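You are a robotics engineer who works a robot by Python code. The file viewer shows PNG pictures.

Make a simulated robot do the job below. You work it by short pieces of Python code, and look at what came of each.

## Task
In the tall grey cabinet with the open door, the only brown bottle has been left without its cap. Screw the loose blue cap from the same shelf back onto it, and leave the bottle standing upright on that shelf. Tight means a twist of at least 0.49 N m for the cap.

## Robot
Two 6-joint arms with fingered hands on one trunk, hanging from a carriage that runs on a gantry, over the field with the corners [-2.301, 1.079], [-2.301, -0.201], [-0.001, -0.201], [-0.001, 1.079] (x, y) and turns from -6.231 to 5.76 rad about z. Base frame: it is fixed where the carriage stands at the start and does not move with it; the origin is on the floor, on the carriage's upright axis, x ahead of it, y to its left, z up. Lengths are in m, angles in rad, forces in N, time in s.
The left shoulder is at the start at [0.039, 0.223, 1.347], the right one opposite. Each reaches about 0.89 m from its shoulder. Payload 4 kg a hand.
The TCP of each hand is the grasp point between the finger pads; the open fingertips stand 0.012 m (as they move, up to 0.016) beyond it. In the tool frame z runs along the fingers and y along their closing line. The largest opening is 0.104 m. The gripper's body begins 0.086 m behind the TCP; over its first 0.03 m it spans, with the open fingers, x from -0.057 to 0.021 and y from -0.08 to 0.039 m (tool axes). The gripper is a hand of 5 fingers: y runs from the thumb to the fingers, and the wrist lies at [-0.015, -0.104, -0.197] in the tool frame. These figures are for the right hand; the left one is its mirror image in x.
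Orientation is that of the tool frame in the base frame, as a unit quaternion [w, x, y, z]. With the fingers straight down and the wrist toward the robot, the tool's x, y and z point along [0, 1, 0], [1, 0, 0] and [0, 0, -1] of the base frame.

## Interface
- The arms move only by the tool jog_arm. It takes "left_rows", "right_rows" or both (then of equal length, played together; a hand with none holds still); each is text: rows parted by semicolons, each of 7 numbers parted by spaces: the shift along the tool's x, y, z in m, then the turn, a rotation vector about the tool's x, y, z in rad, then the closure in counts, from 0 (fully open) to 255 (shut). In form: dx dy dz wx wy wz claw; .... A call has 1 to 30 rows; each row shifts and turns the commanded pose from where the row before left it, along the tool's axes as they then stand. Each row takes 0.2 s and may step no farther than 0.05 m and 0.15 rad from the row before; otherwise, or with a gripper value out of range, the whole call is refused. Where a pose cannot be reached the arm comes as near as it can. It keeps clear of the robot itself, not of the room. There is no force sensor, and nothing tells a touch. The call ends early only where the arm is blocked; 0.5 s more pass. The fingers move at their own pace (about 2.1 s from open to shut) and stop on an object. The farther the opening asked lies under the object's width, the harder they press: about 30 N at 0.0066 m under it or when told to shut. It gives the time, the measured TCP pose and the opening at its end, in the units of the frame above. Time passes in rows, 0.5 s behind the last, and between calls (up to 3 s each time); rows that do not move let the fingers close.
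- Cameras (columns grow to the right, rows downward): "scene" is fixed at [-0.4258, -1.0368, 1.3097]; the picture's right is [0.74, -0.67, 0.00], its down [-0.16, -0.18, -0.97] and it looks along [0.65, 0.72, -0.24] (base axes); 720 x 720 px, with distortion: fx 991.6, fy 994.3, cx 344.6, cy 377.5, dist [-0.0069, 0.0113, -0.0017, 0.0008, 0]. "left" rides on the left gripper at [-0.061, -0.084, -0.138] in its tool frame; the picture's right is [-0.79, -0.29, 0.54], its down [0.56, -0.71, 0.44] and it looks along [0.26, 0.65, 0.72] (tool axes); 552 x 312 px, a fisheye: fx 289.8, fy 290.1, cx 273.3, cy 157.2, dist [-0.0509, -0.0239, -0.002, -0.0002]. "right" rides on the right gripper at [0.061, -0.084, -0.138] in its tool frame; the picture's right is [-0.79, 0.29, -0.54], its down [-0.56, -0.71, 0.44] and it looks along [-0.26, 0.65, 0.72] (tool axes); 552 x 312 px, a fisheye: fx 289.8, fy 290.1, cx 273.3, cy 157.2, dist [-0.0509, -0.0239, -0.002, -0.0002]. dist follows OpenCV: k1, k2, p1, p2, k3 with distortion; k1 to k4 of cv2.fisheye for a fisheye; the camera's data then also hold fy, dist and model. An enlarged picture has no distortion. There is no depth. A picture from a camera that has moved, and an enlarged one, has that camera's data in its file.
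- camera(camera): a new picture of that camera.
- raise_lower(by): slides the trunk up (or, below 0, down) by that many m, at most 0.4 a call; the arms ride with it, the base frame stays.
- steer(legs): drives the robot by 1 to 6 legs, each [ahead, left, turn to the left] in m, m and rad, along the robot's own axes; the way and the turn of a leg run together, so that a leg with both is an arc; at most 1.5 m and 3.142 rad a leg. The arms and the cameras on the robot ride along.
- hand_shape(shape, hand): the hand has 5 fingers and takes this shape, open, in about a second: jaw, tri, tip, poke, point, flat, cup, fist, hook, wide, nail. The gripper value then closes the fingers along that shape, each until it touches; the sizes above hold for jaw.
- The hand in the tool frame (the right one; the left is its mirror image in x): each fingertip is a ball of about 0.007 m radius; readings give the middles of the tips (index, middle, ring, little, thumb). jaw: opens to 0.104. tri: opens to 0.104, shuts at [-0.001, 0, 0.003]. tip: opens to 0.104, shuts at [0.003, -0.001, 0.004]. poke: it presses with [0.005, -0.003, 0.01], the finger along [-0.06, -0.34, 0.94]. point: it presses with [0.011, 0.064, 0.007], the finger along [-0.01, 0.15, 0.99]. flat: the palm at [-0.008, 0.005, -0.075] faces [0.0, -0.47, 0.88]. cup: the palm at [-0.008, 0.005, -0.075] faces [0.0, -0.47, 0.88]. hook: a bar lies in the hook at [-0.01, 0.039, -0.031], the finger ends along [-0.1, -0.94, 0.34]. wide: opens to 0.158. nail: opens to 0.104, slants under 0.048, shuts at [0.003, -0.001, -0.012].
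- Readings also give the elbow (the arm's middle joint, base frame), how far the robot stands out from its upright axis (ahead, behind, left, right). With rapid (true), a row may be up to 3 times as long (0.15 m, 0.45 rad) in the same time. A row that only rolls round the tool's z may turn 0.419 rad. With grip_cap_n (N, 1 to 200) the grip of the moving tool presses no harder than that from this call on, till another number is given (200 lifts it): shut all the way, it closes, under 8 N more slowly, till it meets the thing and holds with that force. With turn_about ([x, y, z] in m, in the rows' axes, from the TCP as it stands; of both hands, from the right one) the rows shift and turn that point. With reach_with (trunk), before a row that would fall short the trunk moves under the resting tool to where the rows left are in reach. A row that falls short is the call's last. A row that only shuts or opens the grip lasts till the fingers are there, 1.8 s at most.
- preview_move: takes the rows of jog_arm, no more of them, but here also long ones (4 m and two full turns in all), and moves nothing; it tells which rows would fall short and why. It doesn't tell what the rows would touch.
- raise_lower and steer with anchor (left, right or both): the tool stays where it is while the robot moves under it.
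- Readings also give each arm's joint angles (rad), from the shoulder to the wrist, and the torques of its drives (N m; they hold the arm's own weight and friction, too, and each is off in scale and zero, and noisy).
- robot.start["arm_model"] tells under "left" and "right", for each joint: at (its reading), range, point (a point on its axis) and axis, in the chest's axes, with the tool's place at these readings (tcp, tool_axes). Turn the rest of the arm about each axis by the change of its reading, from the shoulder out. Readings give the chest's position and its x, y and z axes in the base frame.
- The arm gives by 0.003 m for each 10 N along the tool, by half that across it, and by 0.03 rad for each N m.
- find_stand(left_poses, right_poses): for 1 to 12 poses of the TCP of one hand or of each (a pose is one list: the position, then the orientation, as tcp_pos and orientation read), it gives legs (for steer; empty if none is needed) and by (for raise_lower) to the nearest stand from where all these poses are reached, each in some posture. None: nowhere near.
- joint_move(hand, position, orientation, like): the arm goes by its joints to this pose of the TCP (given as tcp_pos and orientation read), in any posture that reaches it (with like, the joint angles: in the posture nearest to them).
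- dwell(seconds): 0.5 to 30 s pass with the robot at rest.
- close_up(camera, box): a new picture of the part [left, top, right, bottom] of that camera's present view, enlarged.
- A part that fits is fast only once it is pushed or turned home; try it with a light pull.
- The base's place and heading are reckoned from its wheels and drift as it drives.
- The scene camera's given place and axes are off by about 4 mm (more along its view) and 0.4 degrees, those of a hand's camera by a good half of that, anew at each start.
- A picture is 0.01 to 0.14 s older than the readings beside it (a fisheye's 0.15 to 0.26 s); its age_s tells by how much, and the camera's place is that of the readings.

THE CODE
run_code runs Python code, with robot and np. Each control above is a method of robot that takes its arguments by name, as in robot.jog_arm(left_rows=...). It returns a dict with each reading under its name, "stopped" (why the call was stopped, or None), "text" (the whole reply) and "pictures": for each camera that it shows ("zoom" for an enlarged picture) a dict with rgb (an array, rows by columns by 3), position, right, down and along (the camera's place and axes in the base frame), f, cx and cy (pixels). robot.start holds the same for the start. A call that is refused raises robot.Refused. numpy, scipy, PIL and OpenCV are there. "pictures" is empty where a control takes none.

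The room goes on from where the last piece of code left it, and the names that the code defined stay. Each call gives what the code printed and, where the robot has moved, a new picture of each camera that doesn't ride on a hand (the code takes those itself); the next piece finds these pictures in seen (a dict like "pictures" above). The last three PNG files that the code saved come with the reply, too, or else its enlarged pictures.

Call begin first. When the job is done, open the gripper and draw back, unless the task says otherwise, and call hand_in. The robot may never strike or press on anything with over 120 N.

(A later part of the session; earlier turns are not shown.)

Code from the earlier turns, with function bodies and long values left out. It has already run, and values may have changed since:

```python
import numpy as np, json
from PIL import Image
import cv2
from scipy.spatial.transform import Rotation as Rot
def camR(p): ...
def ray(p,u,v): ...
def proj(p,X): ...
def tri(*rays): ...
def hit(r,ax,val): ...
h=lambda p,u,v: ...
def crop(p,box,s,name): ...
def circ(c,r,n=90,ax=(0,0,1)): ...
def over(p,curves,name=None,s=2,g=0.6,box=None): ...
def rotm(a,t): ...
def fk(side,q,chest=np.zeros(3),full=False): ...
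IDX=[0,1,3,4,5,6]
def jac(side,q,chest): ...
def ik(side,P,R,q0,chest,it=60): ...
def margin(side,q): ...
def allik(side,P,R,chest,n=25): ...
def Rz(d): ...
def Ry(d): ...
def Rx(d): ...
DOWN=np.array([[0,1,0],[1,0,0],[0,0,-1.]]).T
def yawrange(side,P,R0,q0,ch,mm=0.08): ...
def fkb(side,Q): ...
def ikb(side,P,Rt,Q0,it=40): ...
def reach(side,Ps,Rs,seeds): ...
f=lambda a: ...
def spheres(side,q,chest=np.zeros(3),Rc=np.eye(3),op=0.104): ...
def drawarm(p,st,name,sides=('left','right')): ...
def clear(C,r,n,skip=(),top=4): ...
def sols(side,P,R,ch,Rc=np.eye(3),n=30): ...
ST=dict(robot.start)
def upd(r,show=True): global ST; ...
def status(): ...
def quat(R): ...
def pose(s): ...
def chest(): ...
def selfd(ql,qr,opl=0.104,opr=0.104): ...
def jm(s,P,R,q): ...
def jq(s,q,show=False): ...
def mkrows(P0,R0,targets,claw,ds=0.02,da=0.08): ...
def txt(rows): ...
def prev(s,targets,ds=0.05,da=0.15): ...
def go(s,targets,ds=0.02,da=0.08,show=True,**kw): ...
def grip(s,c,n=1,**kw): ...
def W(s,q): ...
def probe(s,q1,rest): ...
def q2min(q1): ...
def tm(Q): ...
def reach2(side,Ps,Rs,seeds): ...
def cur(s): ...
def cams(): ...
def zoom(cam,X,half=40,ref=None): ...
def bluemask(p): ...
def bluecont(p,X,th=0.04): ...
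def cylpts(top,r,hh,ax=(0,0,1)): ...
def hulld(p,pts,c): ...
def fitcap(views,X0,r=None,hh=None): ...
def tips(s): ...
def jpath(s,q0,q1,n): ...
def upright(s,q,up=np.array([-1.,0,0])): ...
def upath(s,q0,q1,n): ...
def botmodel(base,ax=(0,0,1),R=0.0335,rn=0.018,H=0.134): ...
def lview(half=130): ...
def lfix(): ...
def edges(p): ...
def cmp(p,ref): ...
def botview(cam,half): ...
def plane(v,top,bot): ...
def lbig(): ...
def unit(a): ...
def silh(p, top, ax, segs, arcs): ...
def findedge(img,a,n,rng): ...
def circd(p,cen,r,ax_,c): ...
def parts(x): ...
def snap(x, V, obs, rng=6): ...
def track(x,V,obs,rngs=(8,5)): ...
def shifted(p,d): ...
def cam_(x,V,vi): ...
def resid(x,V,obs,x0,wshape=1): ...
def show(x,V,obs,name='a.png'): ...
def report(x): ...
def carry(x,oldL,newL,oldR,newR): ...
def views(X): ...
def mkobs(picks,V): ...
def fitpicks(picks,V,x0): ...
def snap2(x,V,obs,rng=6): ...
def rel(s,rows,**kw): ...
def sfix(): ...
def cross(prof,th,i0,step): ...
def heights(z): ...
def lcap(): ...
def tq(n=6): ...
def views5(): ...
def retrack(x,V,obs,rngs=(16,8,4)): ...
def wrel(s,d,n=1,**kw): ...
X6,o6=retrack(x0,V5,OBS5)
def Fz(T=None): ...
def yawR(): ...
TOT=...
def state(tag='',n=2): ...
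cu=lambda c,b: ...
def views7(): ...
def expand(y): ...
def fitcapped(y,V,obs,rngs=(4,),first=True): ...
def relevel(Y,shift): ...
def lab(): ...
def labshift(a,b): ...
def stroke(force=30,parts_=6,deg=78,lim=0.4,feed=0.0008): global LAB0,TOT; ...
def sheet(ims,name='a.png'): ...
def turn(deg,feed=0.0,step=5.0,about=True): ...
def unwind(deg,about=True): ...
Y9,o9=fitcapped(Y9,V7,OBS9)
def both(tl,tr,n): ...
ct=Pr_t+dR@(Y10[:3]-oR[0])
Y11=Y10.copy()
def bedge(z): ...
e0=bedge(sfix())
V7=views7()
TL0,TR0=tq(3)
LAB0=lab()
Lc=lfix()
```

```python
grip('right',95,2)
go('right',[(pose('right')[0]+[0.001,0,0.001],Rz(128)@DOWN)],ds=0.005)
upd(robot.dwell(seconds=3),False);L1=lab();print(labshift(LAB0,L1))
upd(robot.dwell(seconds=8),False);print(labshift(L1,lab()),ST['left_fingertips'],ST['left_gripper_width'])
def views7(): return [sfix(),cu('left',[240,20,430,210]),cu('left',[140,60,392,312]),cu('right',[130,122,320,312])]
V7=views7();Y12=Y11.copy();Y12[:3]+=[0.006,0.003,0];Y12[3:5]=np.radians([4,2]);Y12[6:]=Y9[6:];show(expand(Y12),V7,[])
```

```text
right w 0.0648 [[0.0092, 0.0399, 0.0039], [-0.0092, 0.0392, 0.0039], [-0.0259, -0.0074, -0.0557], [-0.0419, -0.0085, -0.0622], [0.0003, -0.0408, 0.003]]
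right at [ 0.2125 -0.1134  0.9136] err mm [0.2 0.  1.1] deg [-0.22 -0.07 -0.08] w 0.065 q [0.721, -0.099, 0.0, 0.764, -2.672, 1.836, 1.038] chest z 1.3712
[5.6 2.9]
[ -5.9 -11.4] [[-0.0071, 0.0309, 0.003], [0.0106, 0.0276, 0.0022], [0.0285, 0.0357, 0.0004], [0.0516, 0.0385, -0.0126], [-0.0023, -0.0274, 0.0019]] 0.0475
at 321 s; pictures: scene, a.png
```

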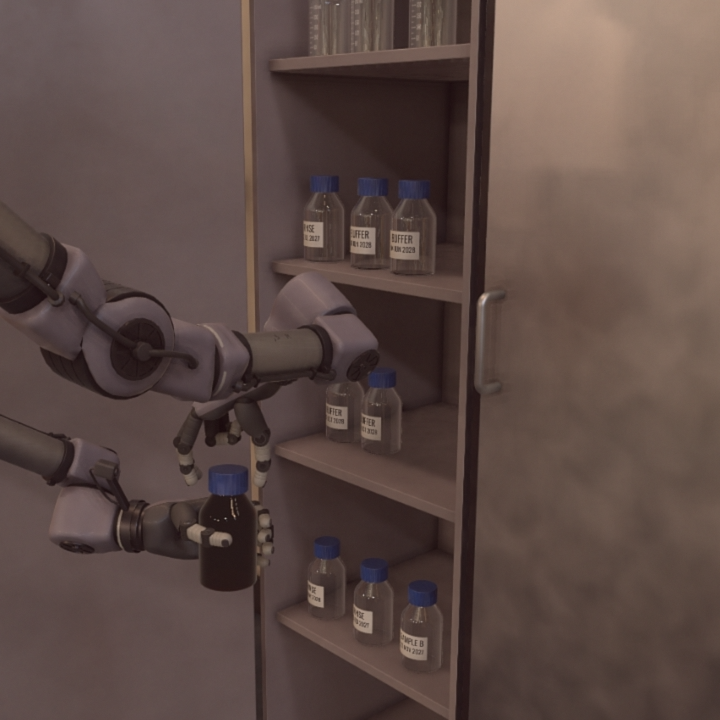

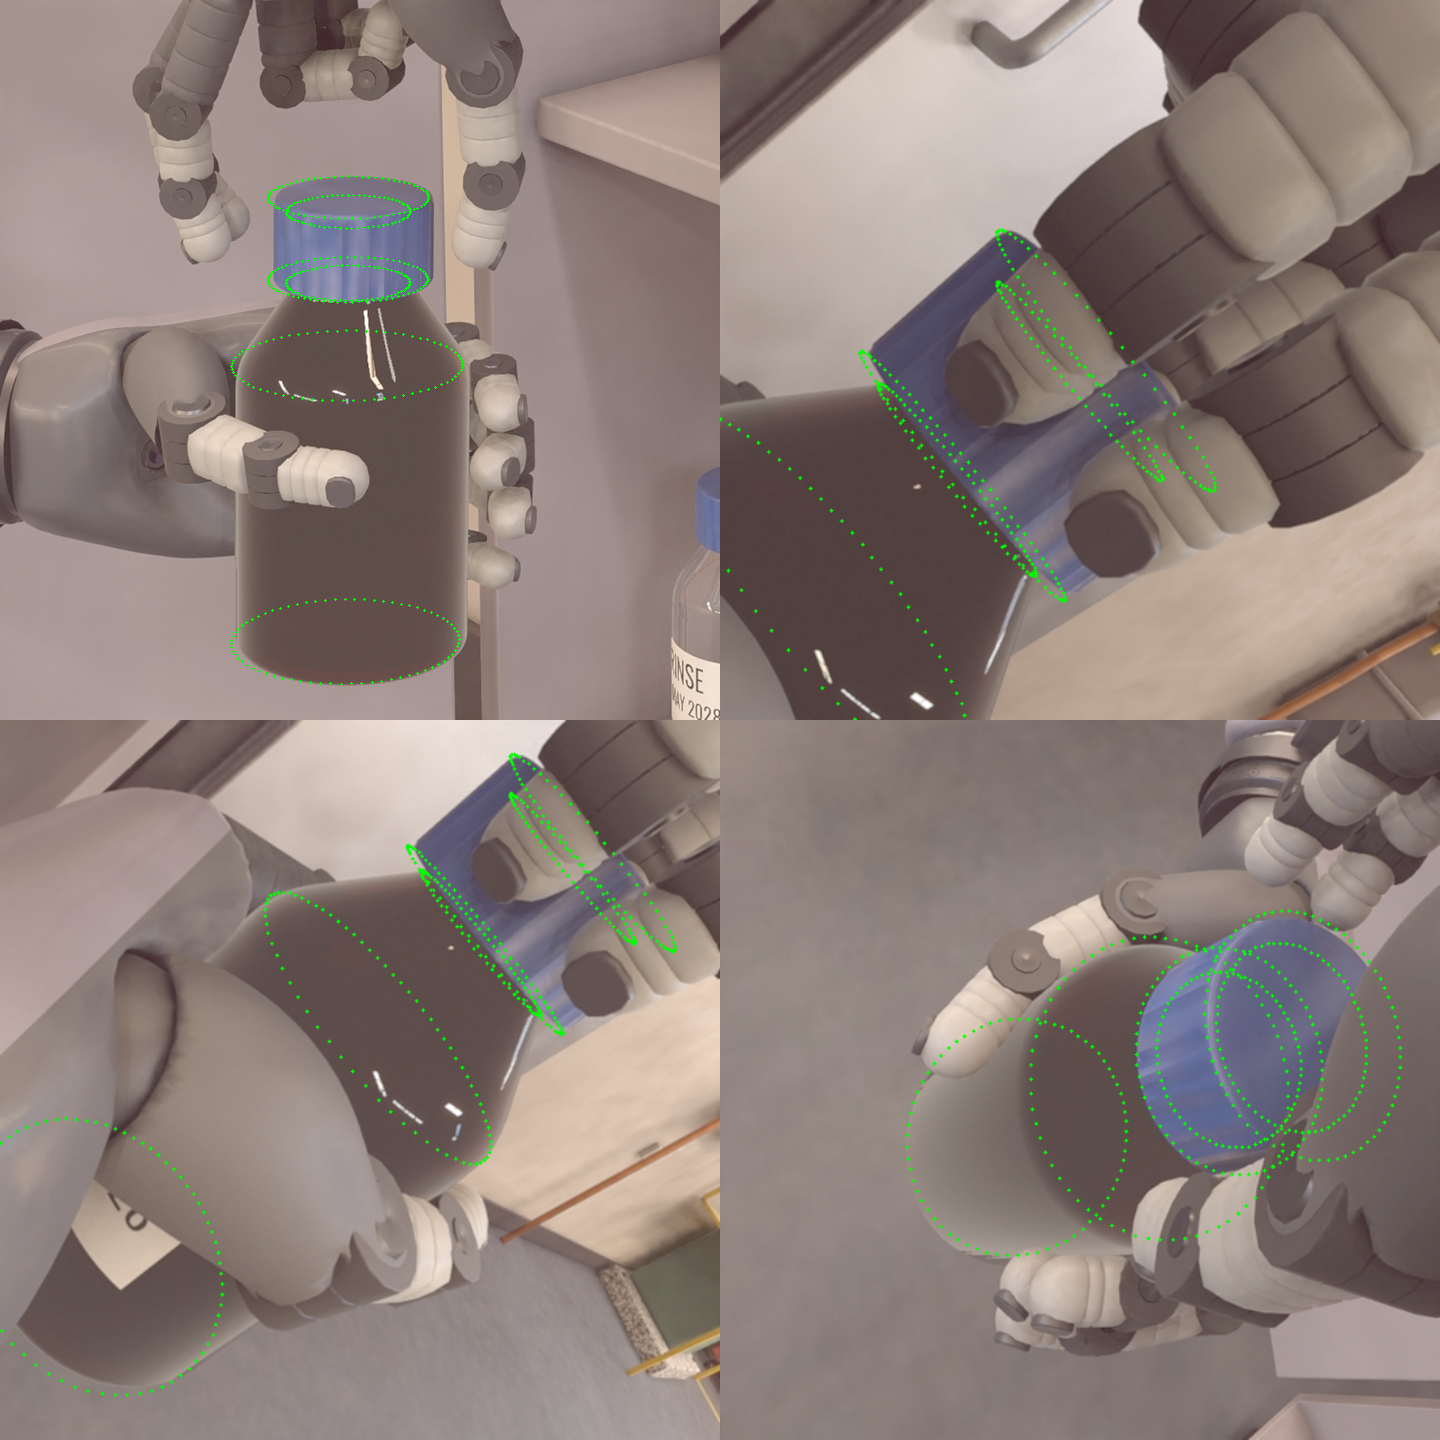

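```python
picks12=[(0,'cap',[(274,220),(274,262),(433,215),(433,262),(353,178),(313,181),(393,180),(353,301),(313,298),(400,296)]),
(0,'body',[(236,395),(236,570),(237,630),(468,600),(467,630),(355,684),(295,679),(420,674)]),
(1,'cap',[(170,328),(215,286),(260,246)]),
(1,'capbot',[(160,372),(210,435),(260,495),(320,562),(345,590)]),
(2,'cap',[(430,110),(462,78),(495,48)]),
(2,'body',[(25,615),(65,652),(120,667),(175,652),(225,624),(225,232)]),
(3,'cap',[(465,235),(432,275),(418,325),(422,375),(445,422),(475,447),(520,208),(570,195)]),
(3,'captop',[(495,245),(488,295),(500,350),(530,395)]),
(3,'body',[(188,425),(197,475),(225,515),(260,535),(197,375)])]
OBS12=mkobs(picks12,V7);Y12,o=fitcapped(Y12,V7,OBS12);print(Y12[:3]-pose('right')[0]);show(expand(Y12),V7,o)
Pl,Rl=pose('left');print('axis in tool',Rl.T@unit(Y12[3:5]),'cap top in tool',Rl.T@(Y12[:3]-Pl))
```

```text
cap top [ 0.2183 -0.1096  0.9179] tilt [3.81 2.66] top over mouth 4.5 mm cam [-0.1 -0.4 -0.2 -0.3 -0.4  1.   0.1 -0.2  1.2 -0.4  0.3  0.1  0.3 -0.   0.2 -0.2 -0.2 -0.7]
[0.0054 0.0039 0.0041]
axis in tool [-0.9969  0.0684 -0.04  ] cap top in tool [-0.07    0.0061 -0.0355]
at 321 s; pictures: a.png
```

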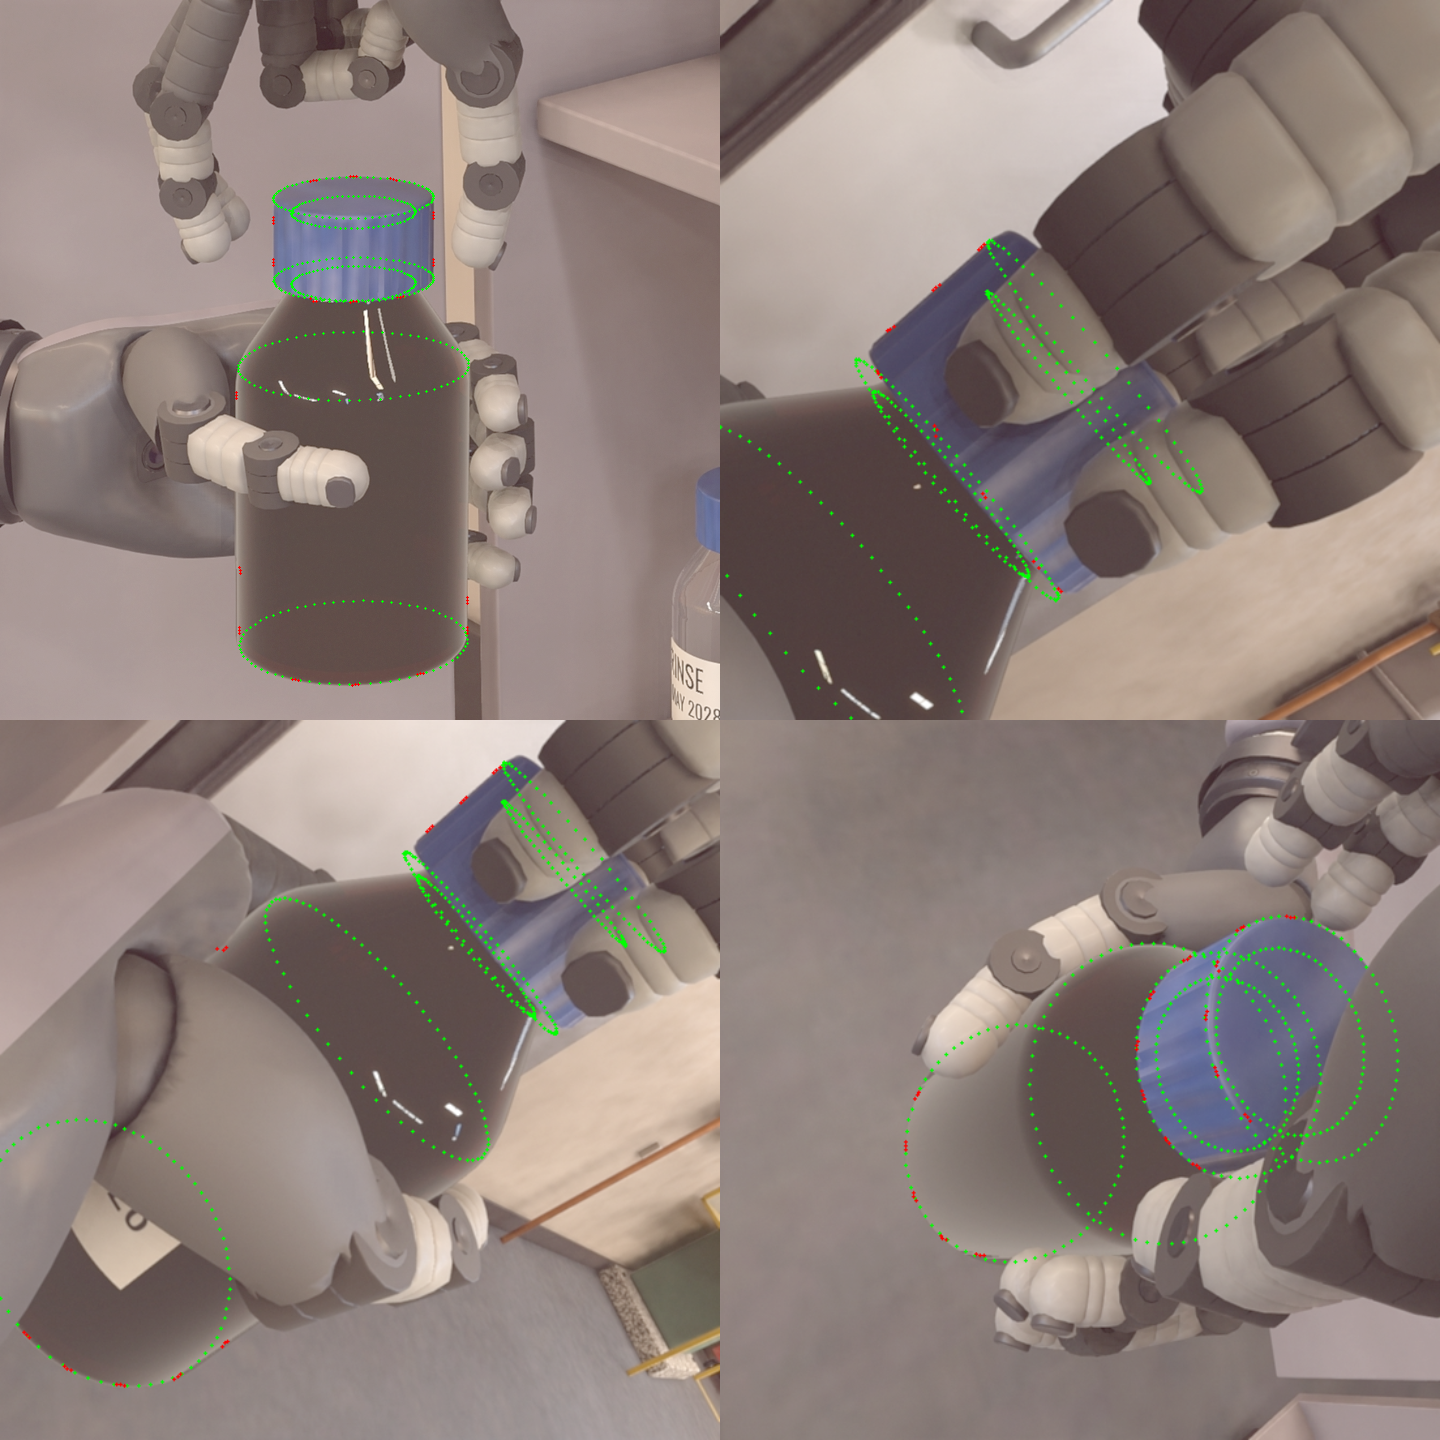

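```python
Y13=relevel(Y12,[-0.0035,-0.001,0.0025])
TL0,TR0=tq(6);print(TL0,TR0)
V7=views7();Y13,o=fitcapped(Y13,V7,OBS12,(12,6,4),False);d=Y13[:3]-pose('right')[0];print(d);X6[:3]=Y13[:3]
corr=np.clip(d-np.array([0.001,0.0025,0.0085]),-0.004,0.004);wrel('right',corr);print('corr',corr)
Lc=lfix()
ims,done,res=stroke(feed=0.0009);sheet(ims)
Image.fromarray(np.hstack([cmp(lab(),LAB0),cmp(lfix(),Lc)])).save('b.png')
```

```text
1 rows: every row is in reach
left fingertips at the last pose, as now bent (base frame): [[0.243, -0.147, 0.859], [0.241, -0.145, 0.841], [0.25, -0.142, 0.823], [0.255, -0.129, 0.802], [0.185, -0.146, 0.849]]
left at [ 0.2133 -0.1427  0.8484] err mm [ 0.3  1.  -0.4] deg [-0.29  0.19 -0.05] w 0.048 q [0.394, -0.112, 0.0, 0.627, 1.906, -0.956, -0.768] chest z 1.3712
[13.5467 -5.245   0.0917  7.7633  0.9883 -0.7283 -0.0133] [21.955  -2.1317 -0.3017  5.3267  1.1133  0.3783  0.0533]
cap top [ 0.2148 -0.1104  0.9209] tilt [-0.25  0.  ] top over mouth 4.6 mm cam [-0.1 -0.4 -0.5 -0.4 -0.6  0.5  0.1 -0.2  1.1 -0.7  0.5  0.3  0.6  0.3  0.2 -0.1 -0.3 -0.8]
[0.0019 0.0031 0.0071]
corr [ 0.0009  0.0006 -0.0014]
right w 0.047 [[0.008, 0.03, 0.0035], [-0.0104, 0.0307, 0.0039], [-0.0259, -0.0074, -0.0557], [-0.0419, -0.0085, -0.0622], [-0.0001, -0.0323, 0.0031]]
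right w 0.0337 [[0.0084, 0.0252, 0.004], [-0.0094, 0.0274, 0.0041], [-0.0251, -0.0067, -0.0612], [-0.0425, -0.0087, -0.0662], [-0.0001, -0.0255, 0.003]]
gripped rim depth 22.02 top depth 22.06 bottle -4.43 F,Tz [ 0.23  0.26 -0.2   0.04] R [ 0.2116 -0.1136  0.9109] w 0.033 0.0476
  total 403 yaw 115.3 F,Tz [ 1.19  1.99 -1.62 -0.01] Rtq [ 5.48  1.14 -0.51  0.  ] w 0.033 0.0476 label [ 0.5 -0.4]
  total 416 yaw 102.9 F,Tz [ 1.95  2.07 -2.52 -0.18] Rtq [ 5.34  0.85 -1.2   0.08] w 0.0322 0.0473 label [-4.5 -3.8]
  total 429 yaw 90.1 F,Tz [ 2.48  0.62 -2.41 -0.41] Rtq [ 5.61  0.68 -1.58  0.35] w 0.0324 0.0475 label [-7.3 -5.9]
  resistance
at 337 s; pictures: scene, a.png, b.png
```

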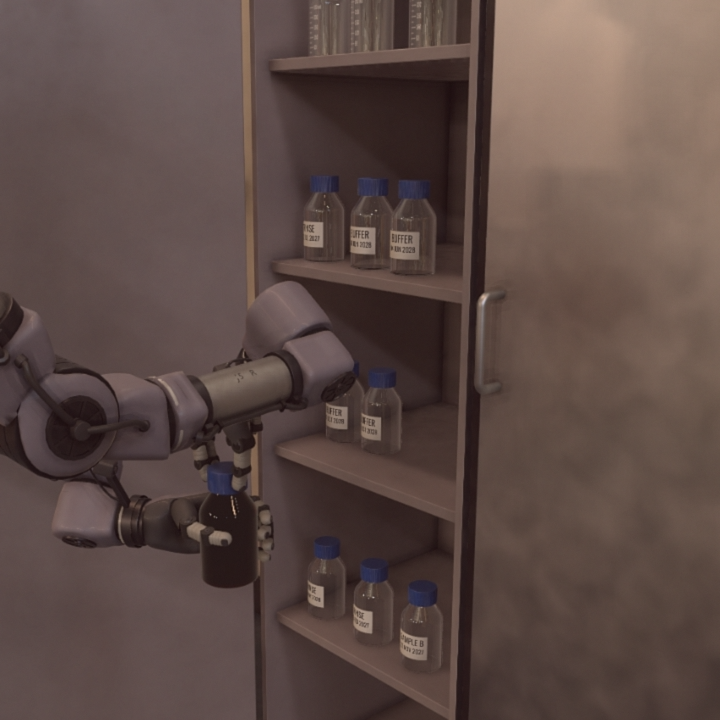

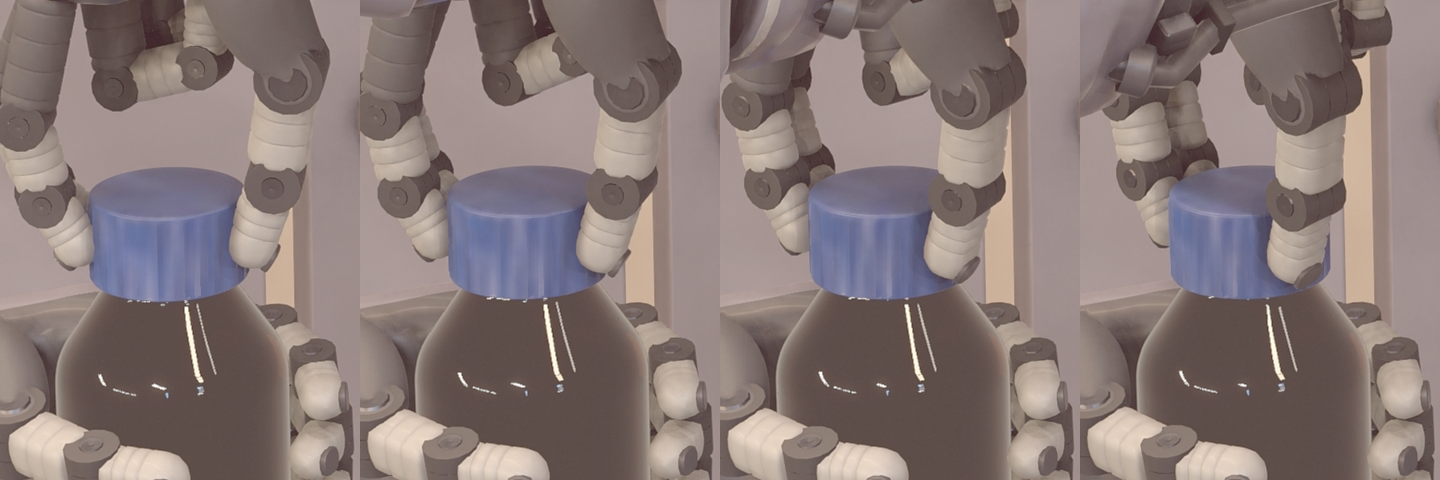

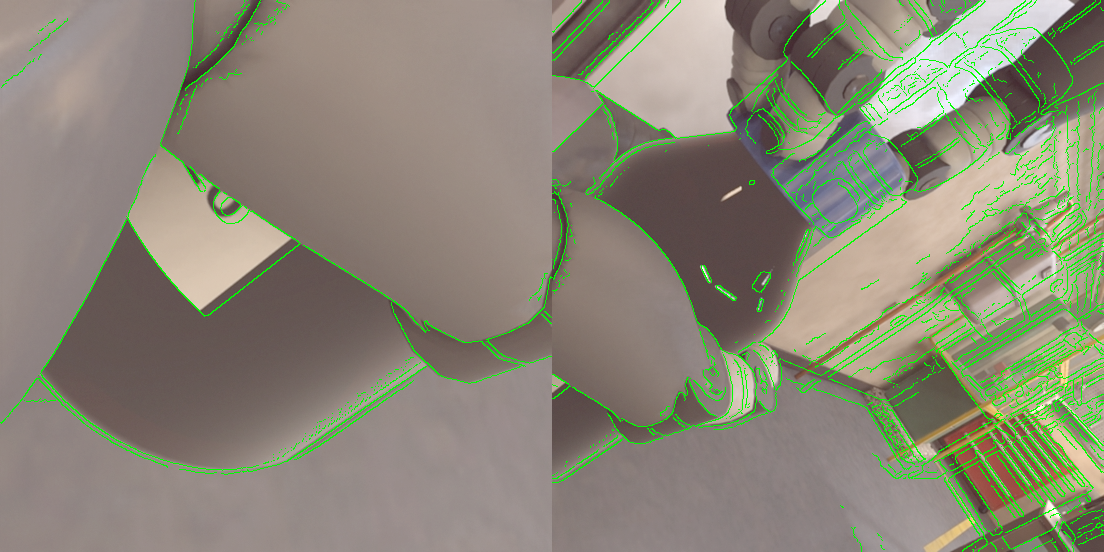

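```python
def wrench(TL,TR):
    c=Y13[:3]-[0,0,0.012];A=[];b=[]
    for s,T,T0,sg,w in(('left',TL,TL0,-1,1/np.array([0.2,0.17,0.07,0.03,0.03,0.018])),('right',TR,TR0,1,np.array([0,0,0,0,0,1/0.025]))):
        J=jac(s,np.array(ST[s+'_joint angles']),np.zeros(3))[0];r_=c-pose(s)[0];Jp=J[:3]+np.cross(J[3:].T,r_).T
        A.append(np.vstack([Jp,J[3:]]).T*w[:,None]);b.append(sg*(T-T0)[IDX]*w)
    A.append(np.diag([0.1,0.1,0.1,3,3,0.2]));b.append(np.zeros(6));A=np.vstack(A);b=np.concatenate(b)
    return np.linalg.lstsq(A,b,rcond=None)[0]
def rcap(): return cu('right',[205,160,325,280])
RC0=rcap();ims=[]
def tight(tag):
    T=tq(4);w=wrench(*T);print(tag,'yaw %.1f'%yawR(),'wrench',w.round(2),'L only %.2f'%Fz(T[0])[3],'R7 %.2f'%((T[1][6]-TR0[6])/0.8),'label',labshift(LAB0,lab()),ST['right_gripper_width'],ST['left_gripper_width']);return w
w=tight('now')
for i in range(6):
    turn(4,0,step=2);TOT+=4;w=tight('total %d'%TOT);ims.append(over(rcap(),[],s=1))
    if abs(w[5])>0.8 or np.abs(w[:3]).max()>12: break
print(ST['right_fingertips'],ST['left_fingertips'])
sheet([over(RC0,[],s=1)]+ims)
Image.fromarray(np.hstack([cmp(lab(),LAB0),cmp(lfix(),Lc)])).save('b.png')
```

```text
now yaw 90.2 wrench [ 2.73  0.85 -2.84 -0.06 -0.08 -0.6 ] L only -0.46 R7 0.40 label [-10.5  -8.3] 0.0323 0.0477
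total 433 yaw 86.6 wrench [ 2.18  0.25 -2.2   0.09  0.02 -0.57] L only -0.53 R7 0.48 label [-10.5  -9.4] 0.0323 0.0472
total 437 yaw 82.7 wrench [ 2.89 -0.37 -2.83  0.02 -0.02 -0.66] L only -0.56 R7 0.49 label [-15.2 -10.2] 0.0324 0.047
total 441 yaw 78.6 wrench [ 2.51 -0.73 -1.95  0.05  0.01 -0.64] L only -0.58 R7 0.52 label [-14.4  -9.7] 0.0324 0.0476
total 445 yaw 74.8 wrench [ 2.89 -0.86 -1.92  0.08  0.05 -0.69] L only -0.64 R7 0.60 label [-16.4 -11.1] 0.0324 0.0471
total 449 yaw 71.1 wrench [ 4.6  -0.61 -3.   -0.04 -0.07 -0.94] L only -0.81 R7 0.66 label [-17.3 -11.4] 0.0317 0.047
[[0.0088, 0.0245, 0.0045], [-0.0094, 0.0274, 0.0041], [-0.0267, -0.004, -0.0654], [-0.043, -0.007, -0.07], [-0.0008, -0.0264, 0.0036]] [[-0.0081, 0.033, 0.003], [0.0106, 0.0276, 0.0022], [0.0285, 0.0357, 0.0004], [0.0523, 0.0403, -0.0122], [-0.0017, -0.0253, 0.0008]]
at 355 s; pictures: scene, b.png
```

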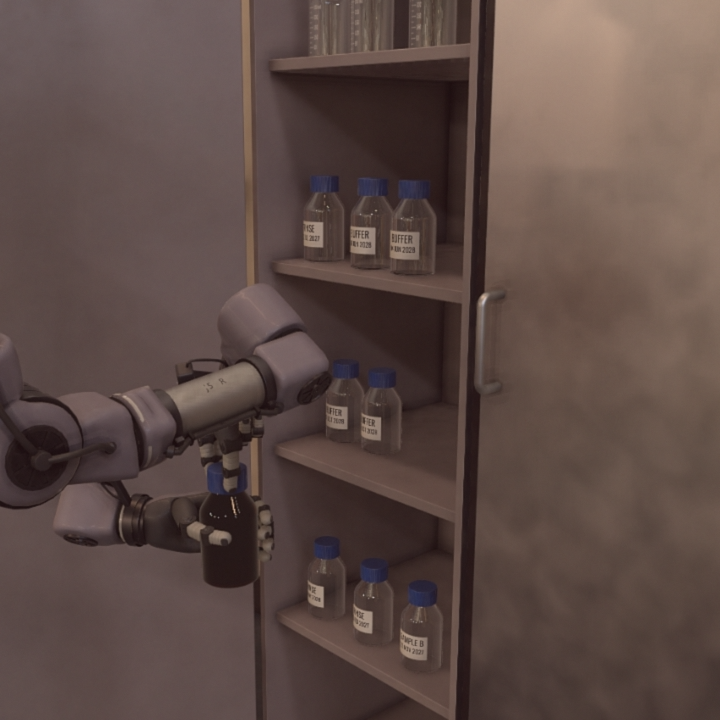

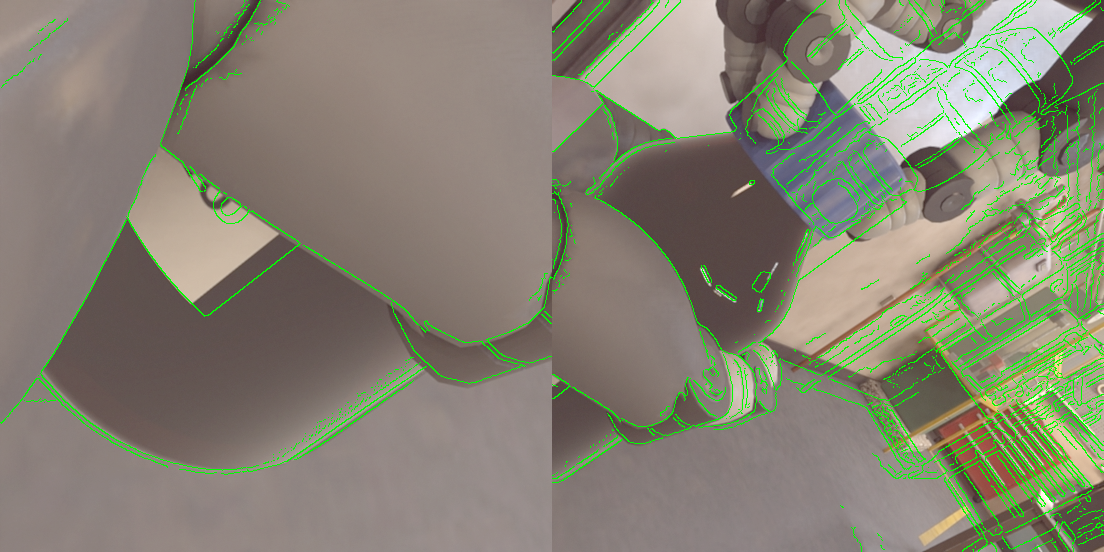

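```python
turn(4,0,step=2);TOT+=4
T=tq(10);w=wrench(*T);print('total',TOT,'yaw %.1f'%yawR(),'wrench',w.round(2),'L only %.2f'%Fz(T[0])[3],'R7 %.2f'%((T[1][6]-TR0[6])/0.8),'label',labshift(LAB0,lab()))
Rl_t=pose('left')[1];Rr_t=pose('right')[1]
Image.fromarray(np.hstack([over(RC0,[],s=1),over(rcap(),[],s=1)])).save('a.png')
Image.fromarray(over(sfix(),[],s=1)).save('b.png')
```

```text
total 453.0 yaw 67.0 wrench [ 5.42 -0.21 -3.2  -0.07 -0.15 -0.92] L only -0.69 R7 0.55 label [-41.6 -27.3]
at 361 s; pictures: scene, a.png, b.png
```

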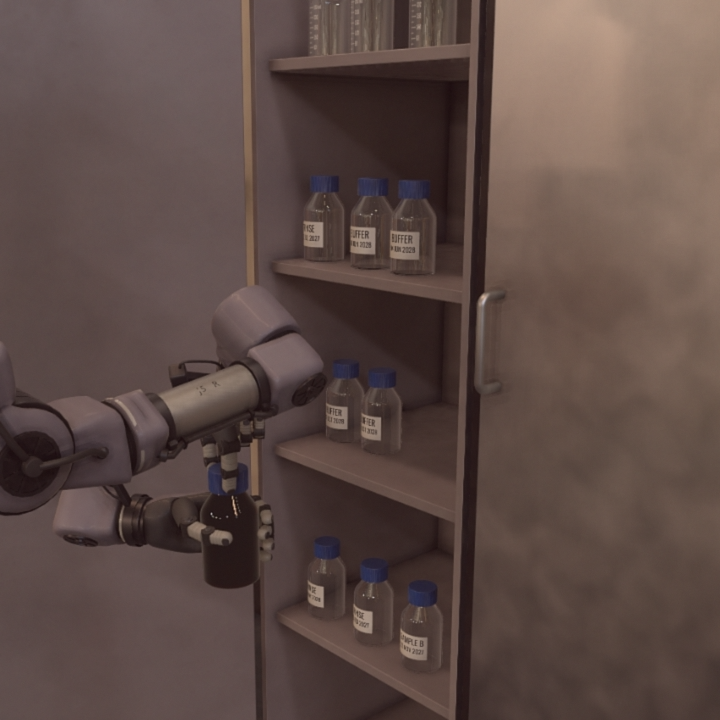

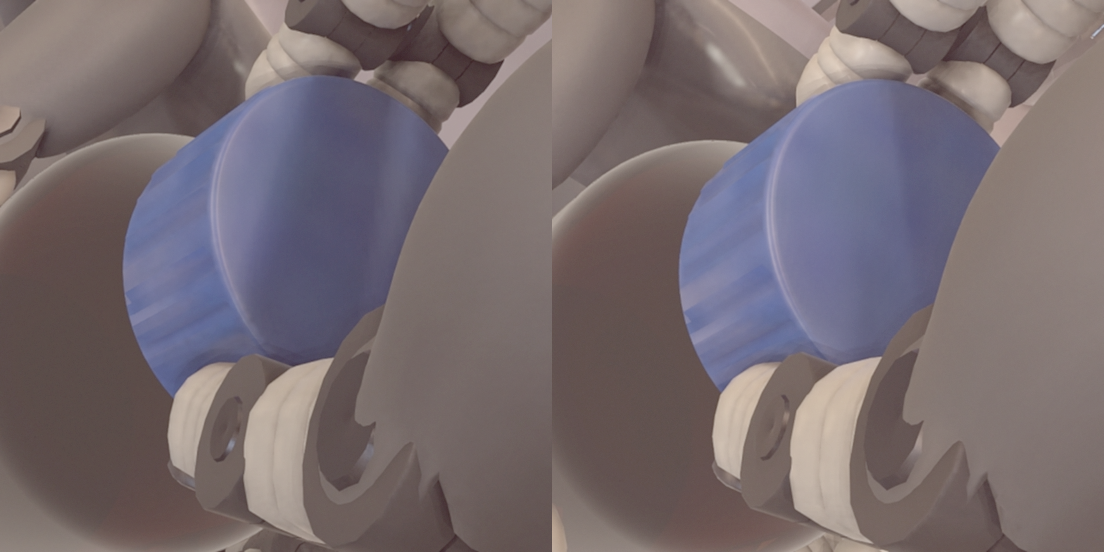

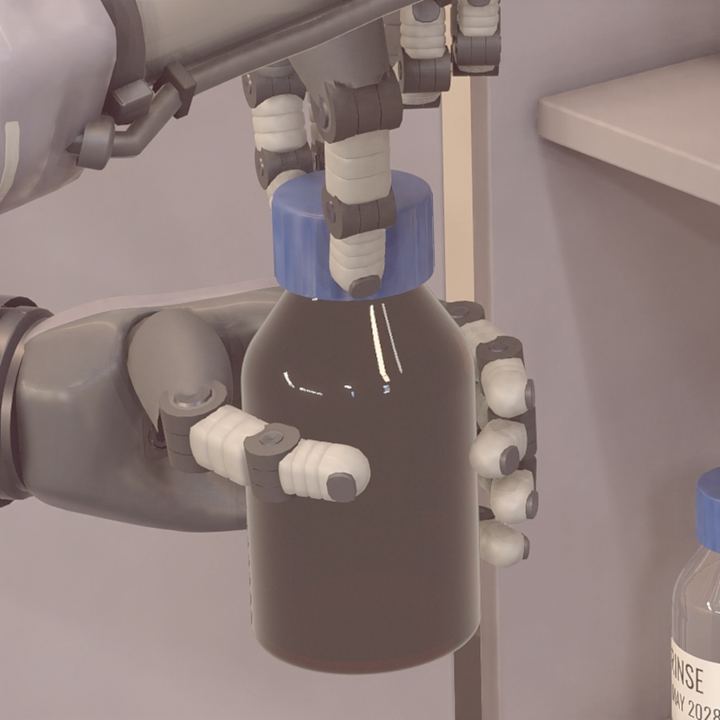

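```python
def capz(): return cu('left',[290,60,420,190])
Cz0=capz();L_a=lab();Tl_load=T
grip('right',95,2)
T2=tq(8)
dl=Rot.from_matrix(Rl_t@pose('left')[1].T).as_rotvec();dr=Rot.from_matrix(Rr_t@pose('right')[1].T).as_rotvec()
print('deflection under load rad: left',dl,'right',dr,'-> N m',(dl[2]/0.03).round(2),(dr[2]/0.03).round(2))
TL0,TR0=T2
c=Y13[:3]-[0,0,0.012]
for s,Tq,T0,sg in(('left',Tl_load[0],T2[0],-1),('right',Tl_load[1],T2[1],1)):
    J=jac(s,np.array(ST[s+'_joint angles']),np.zeros(3))[0];r_=c-pose(s)[0];Jp=J[:3]+np.cross(J[3:].T,r_).T
    print(s,(Tq-T0)[IDX].round(2),np.linalg.solve(np.vstack([Jp,J[3:]]).T,sg*(Tq-T0)[IDX]).round(2))
print('joint',wrench(*Tl_load).round(2),'label',labshift(L_a,lab()))
Cz1=capz()
Image.fromarray(np.hstack([over(Cz0,[],s=1),over(Cz1,[],s=1)])).save('a.png')
```

```text
right w 0.0659 [[0.009, 0.0399, 0.0038], [-0.0104, 0.0403, 0.0042], [-0.0267, -0.0071, -0.0562], [-0.0417, -0.0102, -0.062], [-0.0005, -0.0416, 0.0031]]
deflection under load rad: left [ 0.0013  0.0107 -0.0378] right [-0.0016  0.0023  0.0349] -> N m -1.26 1.16
left [-1.33 -0.79 -0.04  0.37 -0.42 -0.19] [ 6.24 -0.26 -3.86 -0.21 -0.3  -1.03]
right [ 1.95  1.69 -0.01 -0.83 -2.07  0.44] [ 8.5  -0.69 -3.9   0.2   0.12 -0.76]
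joint [ 5.61 -0.16 -3.12 -0.08 -0.18 -0.94] label [6.4 5.2]
at 367 s; pictures: scene, a.png
```

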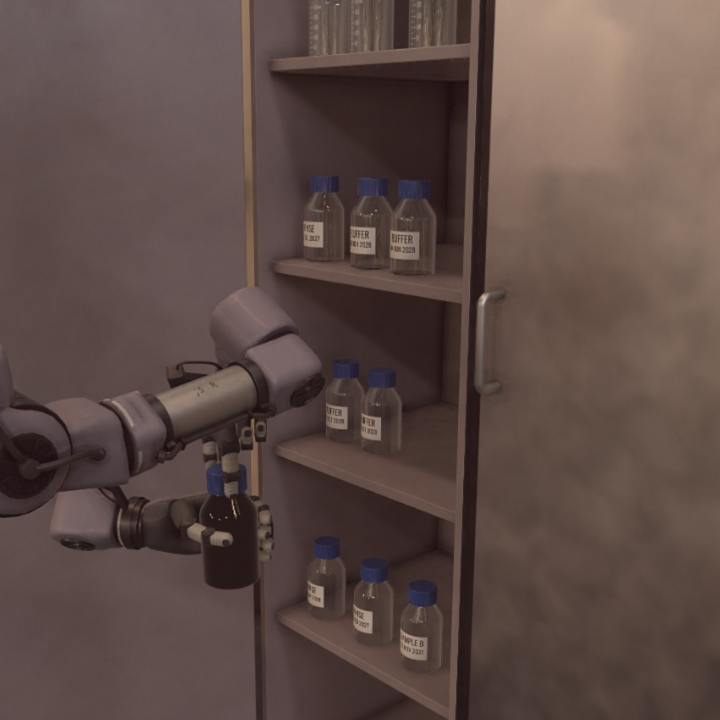

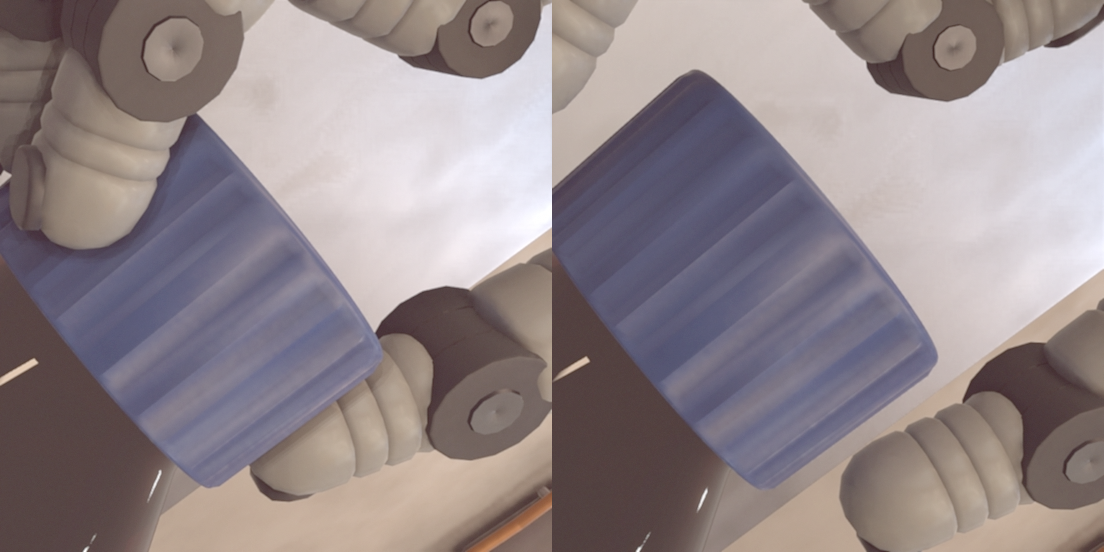

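```python
grip('right',60,1)
ch,Rc=chest();Pr,Rr=pose('right')
tg=[(Pr+[0,0,0.04],Rr),(Pr+[-0.005,-0.03,0.055],Rz(100)@DOWN)]
prev('right',tg);go('right',tg,ds=0.01)
upd(robot.dwell(seconds=1),False)
V7=[sfix(),cu('left',[240,20,430,210]),cu('left',[140,60,392,312]),zoom('right',Y13[:3]-[0,0,0.04],85)]
show(expand(Y13),V7,[])
```

```text
right w 0.0791 [[0.0104, 0.0458, 0.0043], [-0.0101, 0.0454, 0.0046], [-0.0267, -0.0071, -0.0562], [-0.0417, -0.0102, -0.062], [0.0002, -0.0471, 0.0032]]
6 rows: every row is in reach
right fingertips at the last pose, as now bent (base frame): [[0.19, -0.097, 0.962], [0.21, -0.094, 0.962], [0.235, -0.143, 1.022], [0.251, -0.143, 1.028], [0.216, -0.187, 0.963]]
right at [ 0.2085 -0.1402  0.965 ] err mm [ 1.1  1.4 -1.7] deg [-0.71  0.17 -0.02] w 0.0792 q [0.546, -0.021, 0.0, 1.23, -2.51, 1.834, 1.567] chest z 1.3712
at 372 s; pictures: scene, a.png
```

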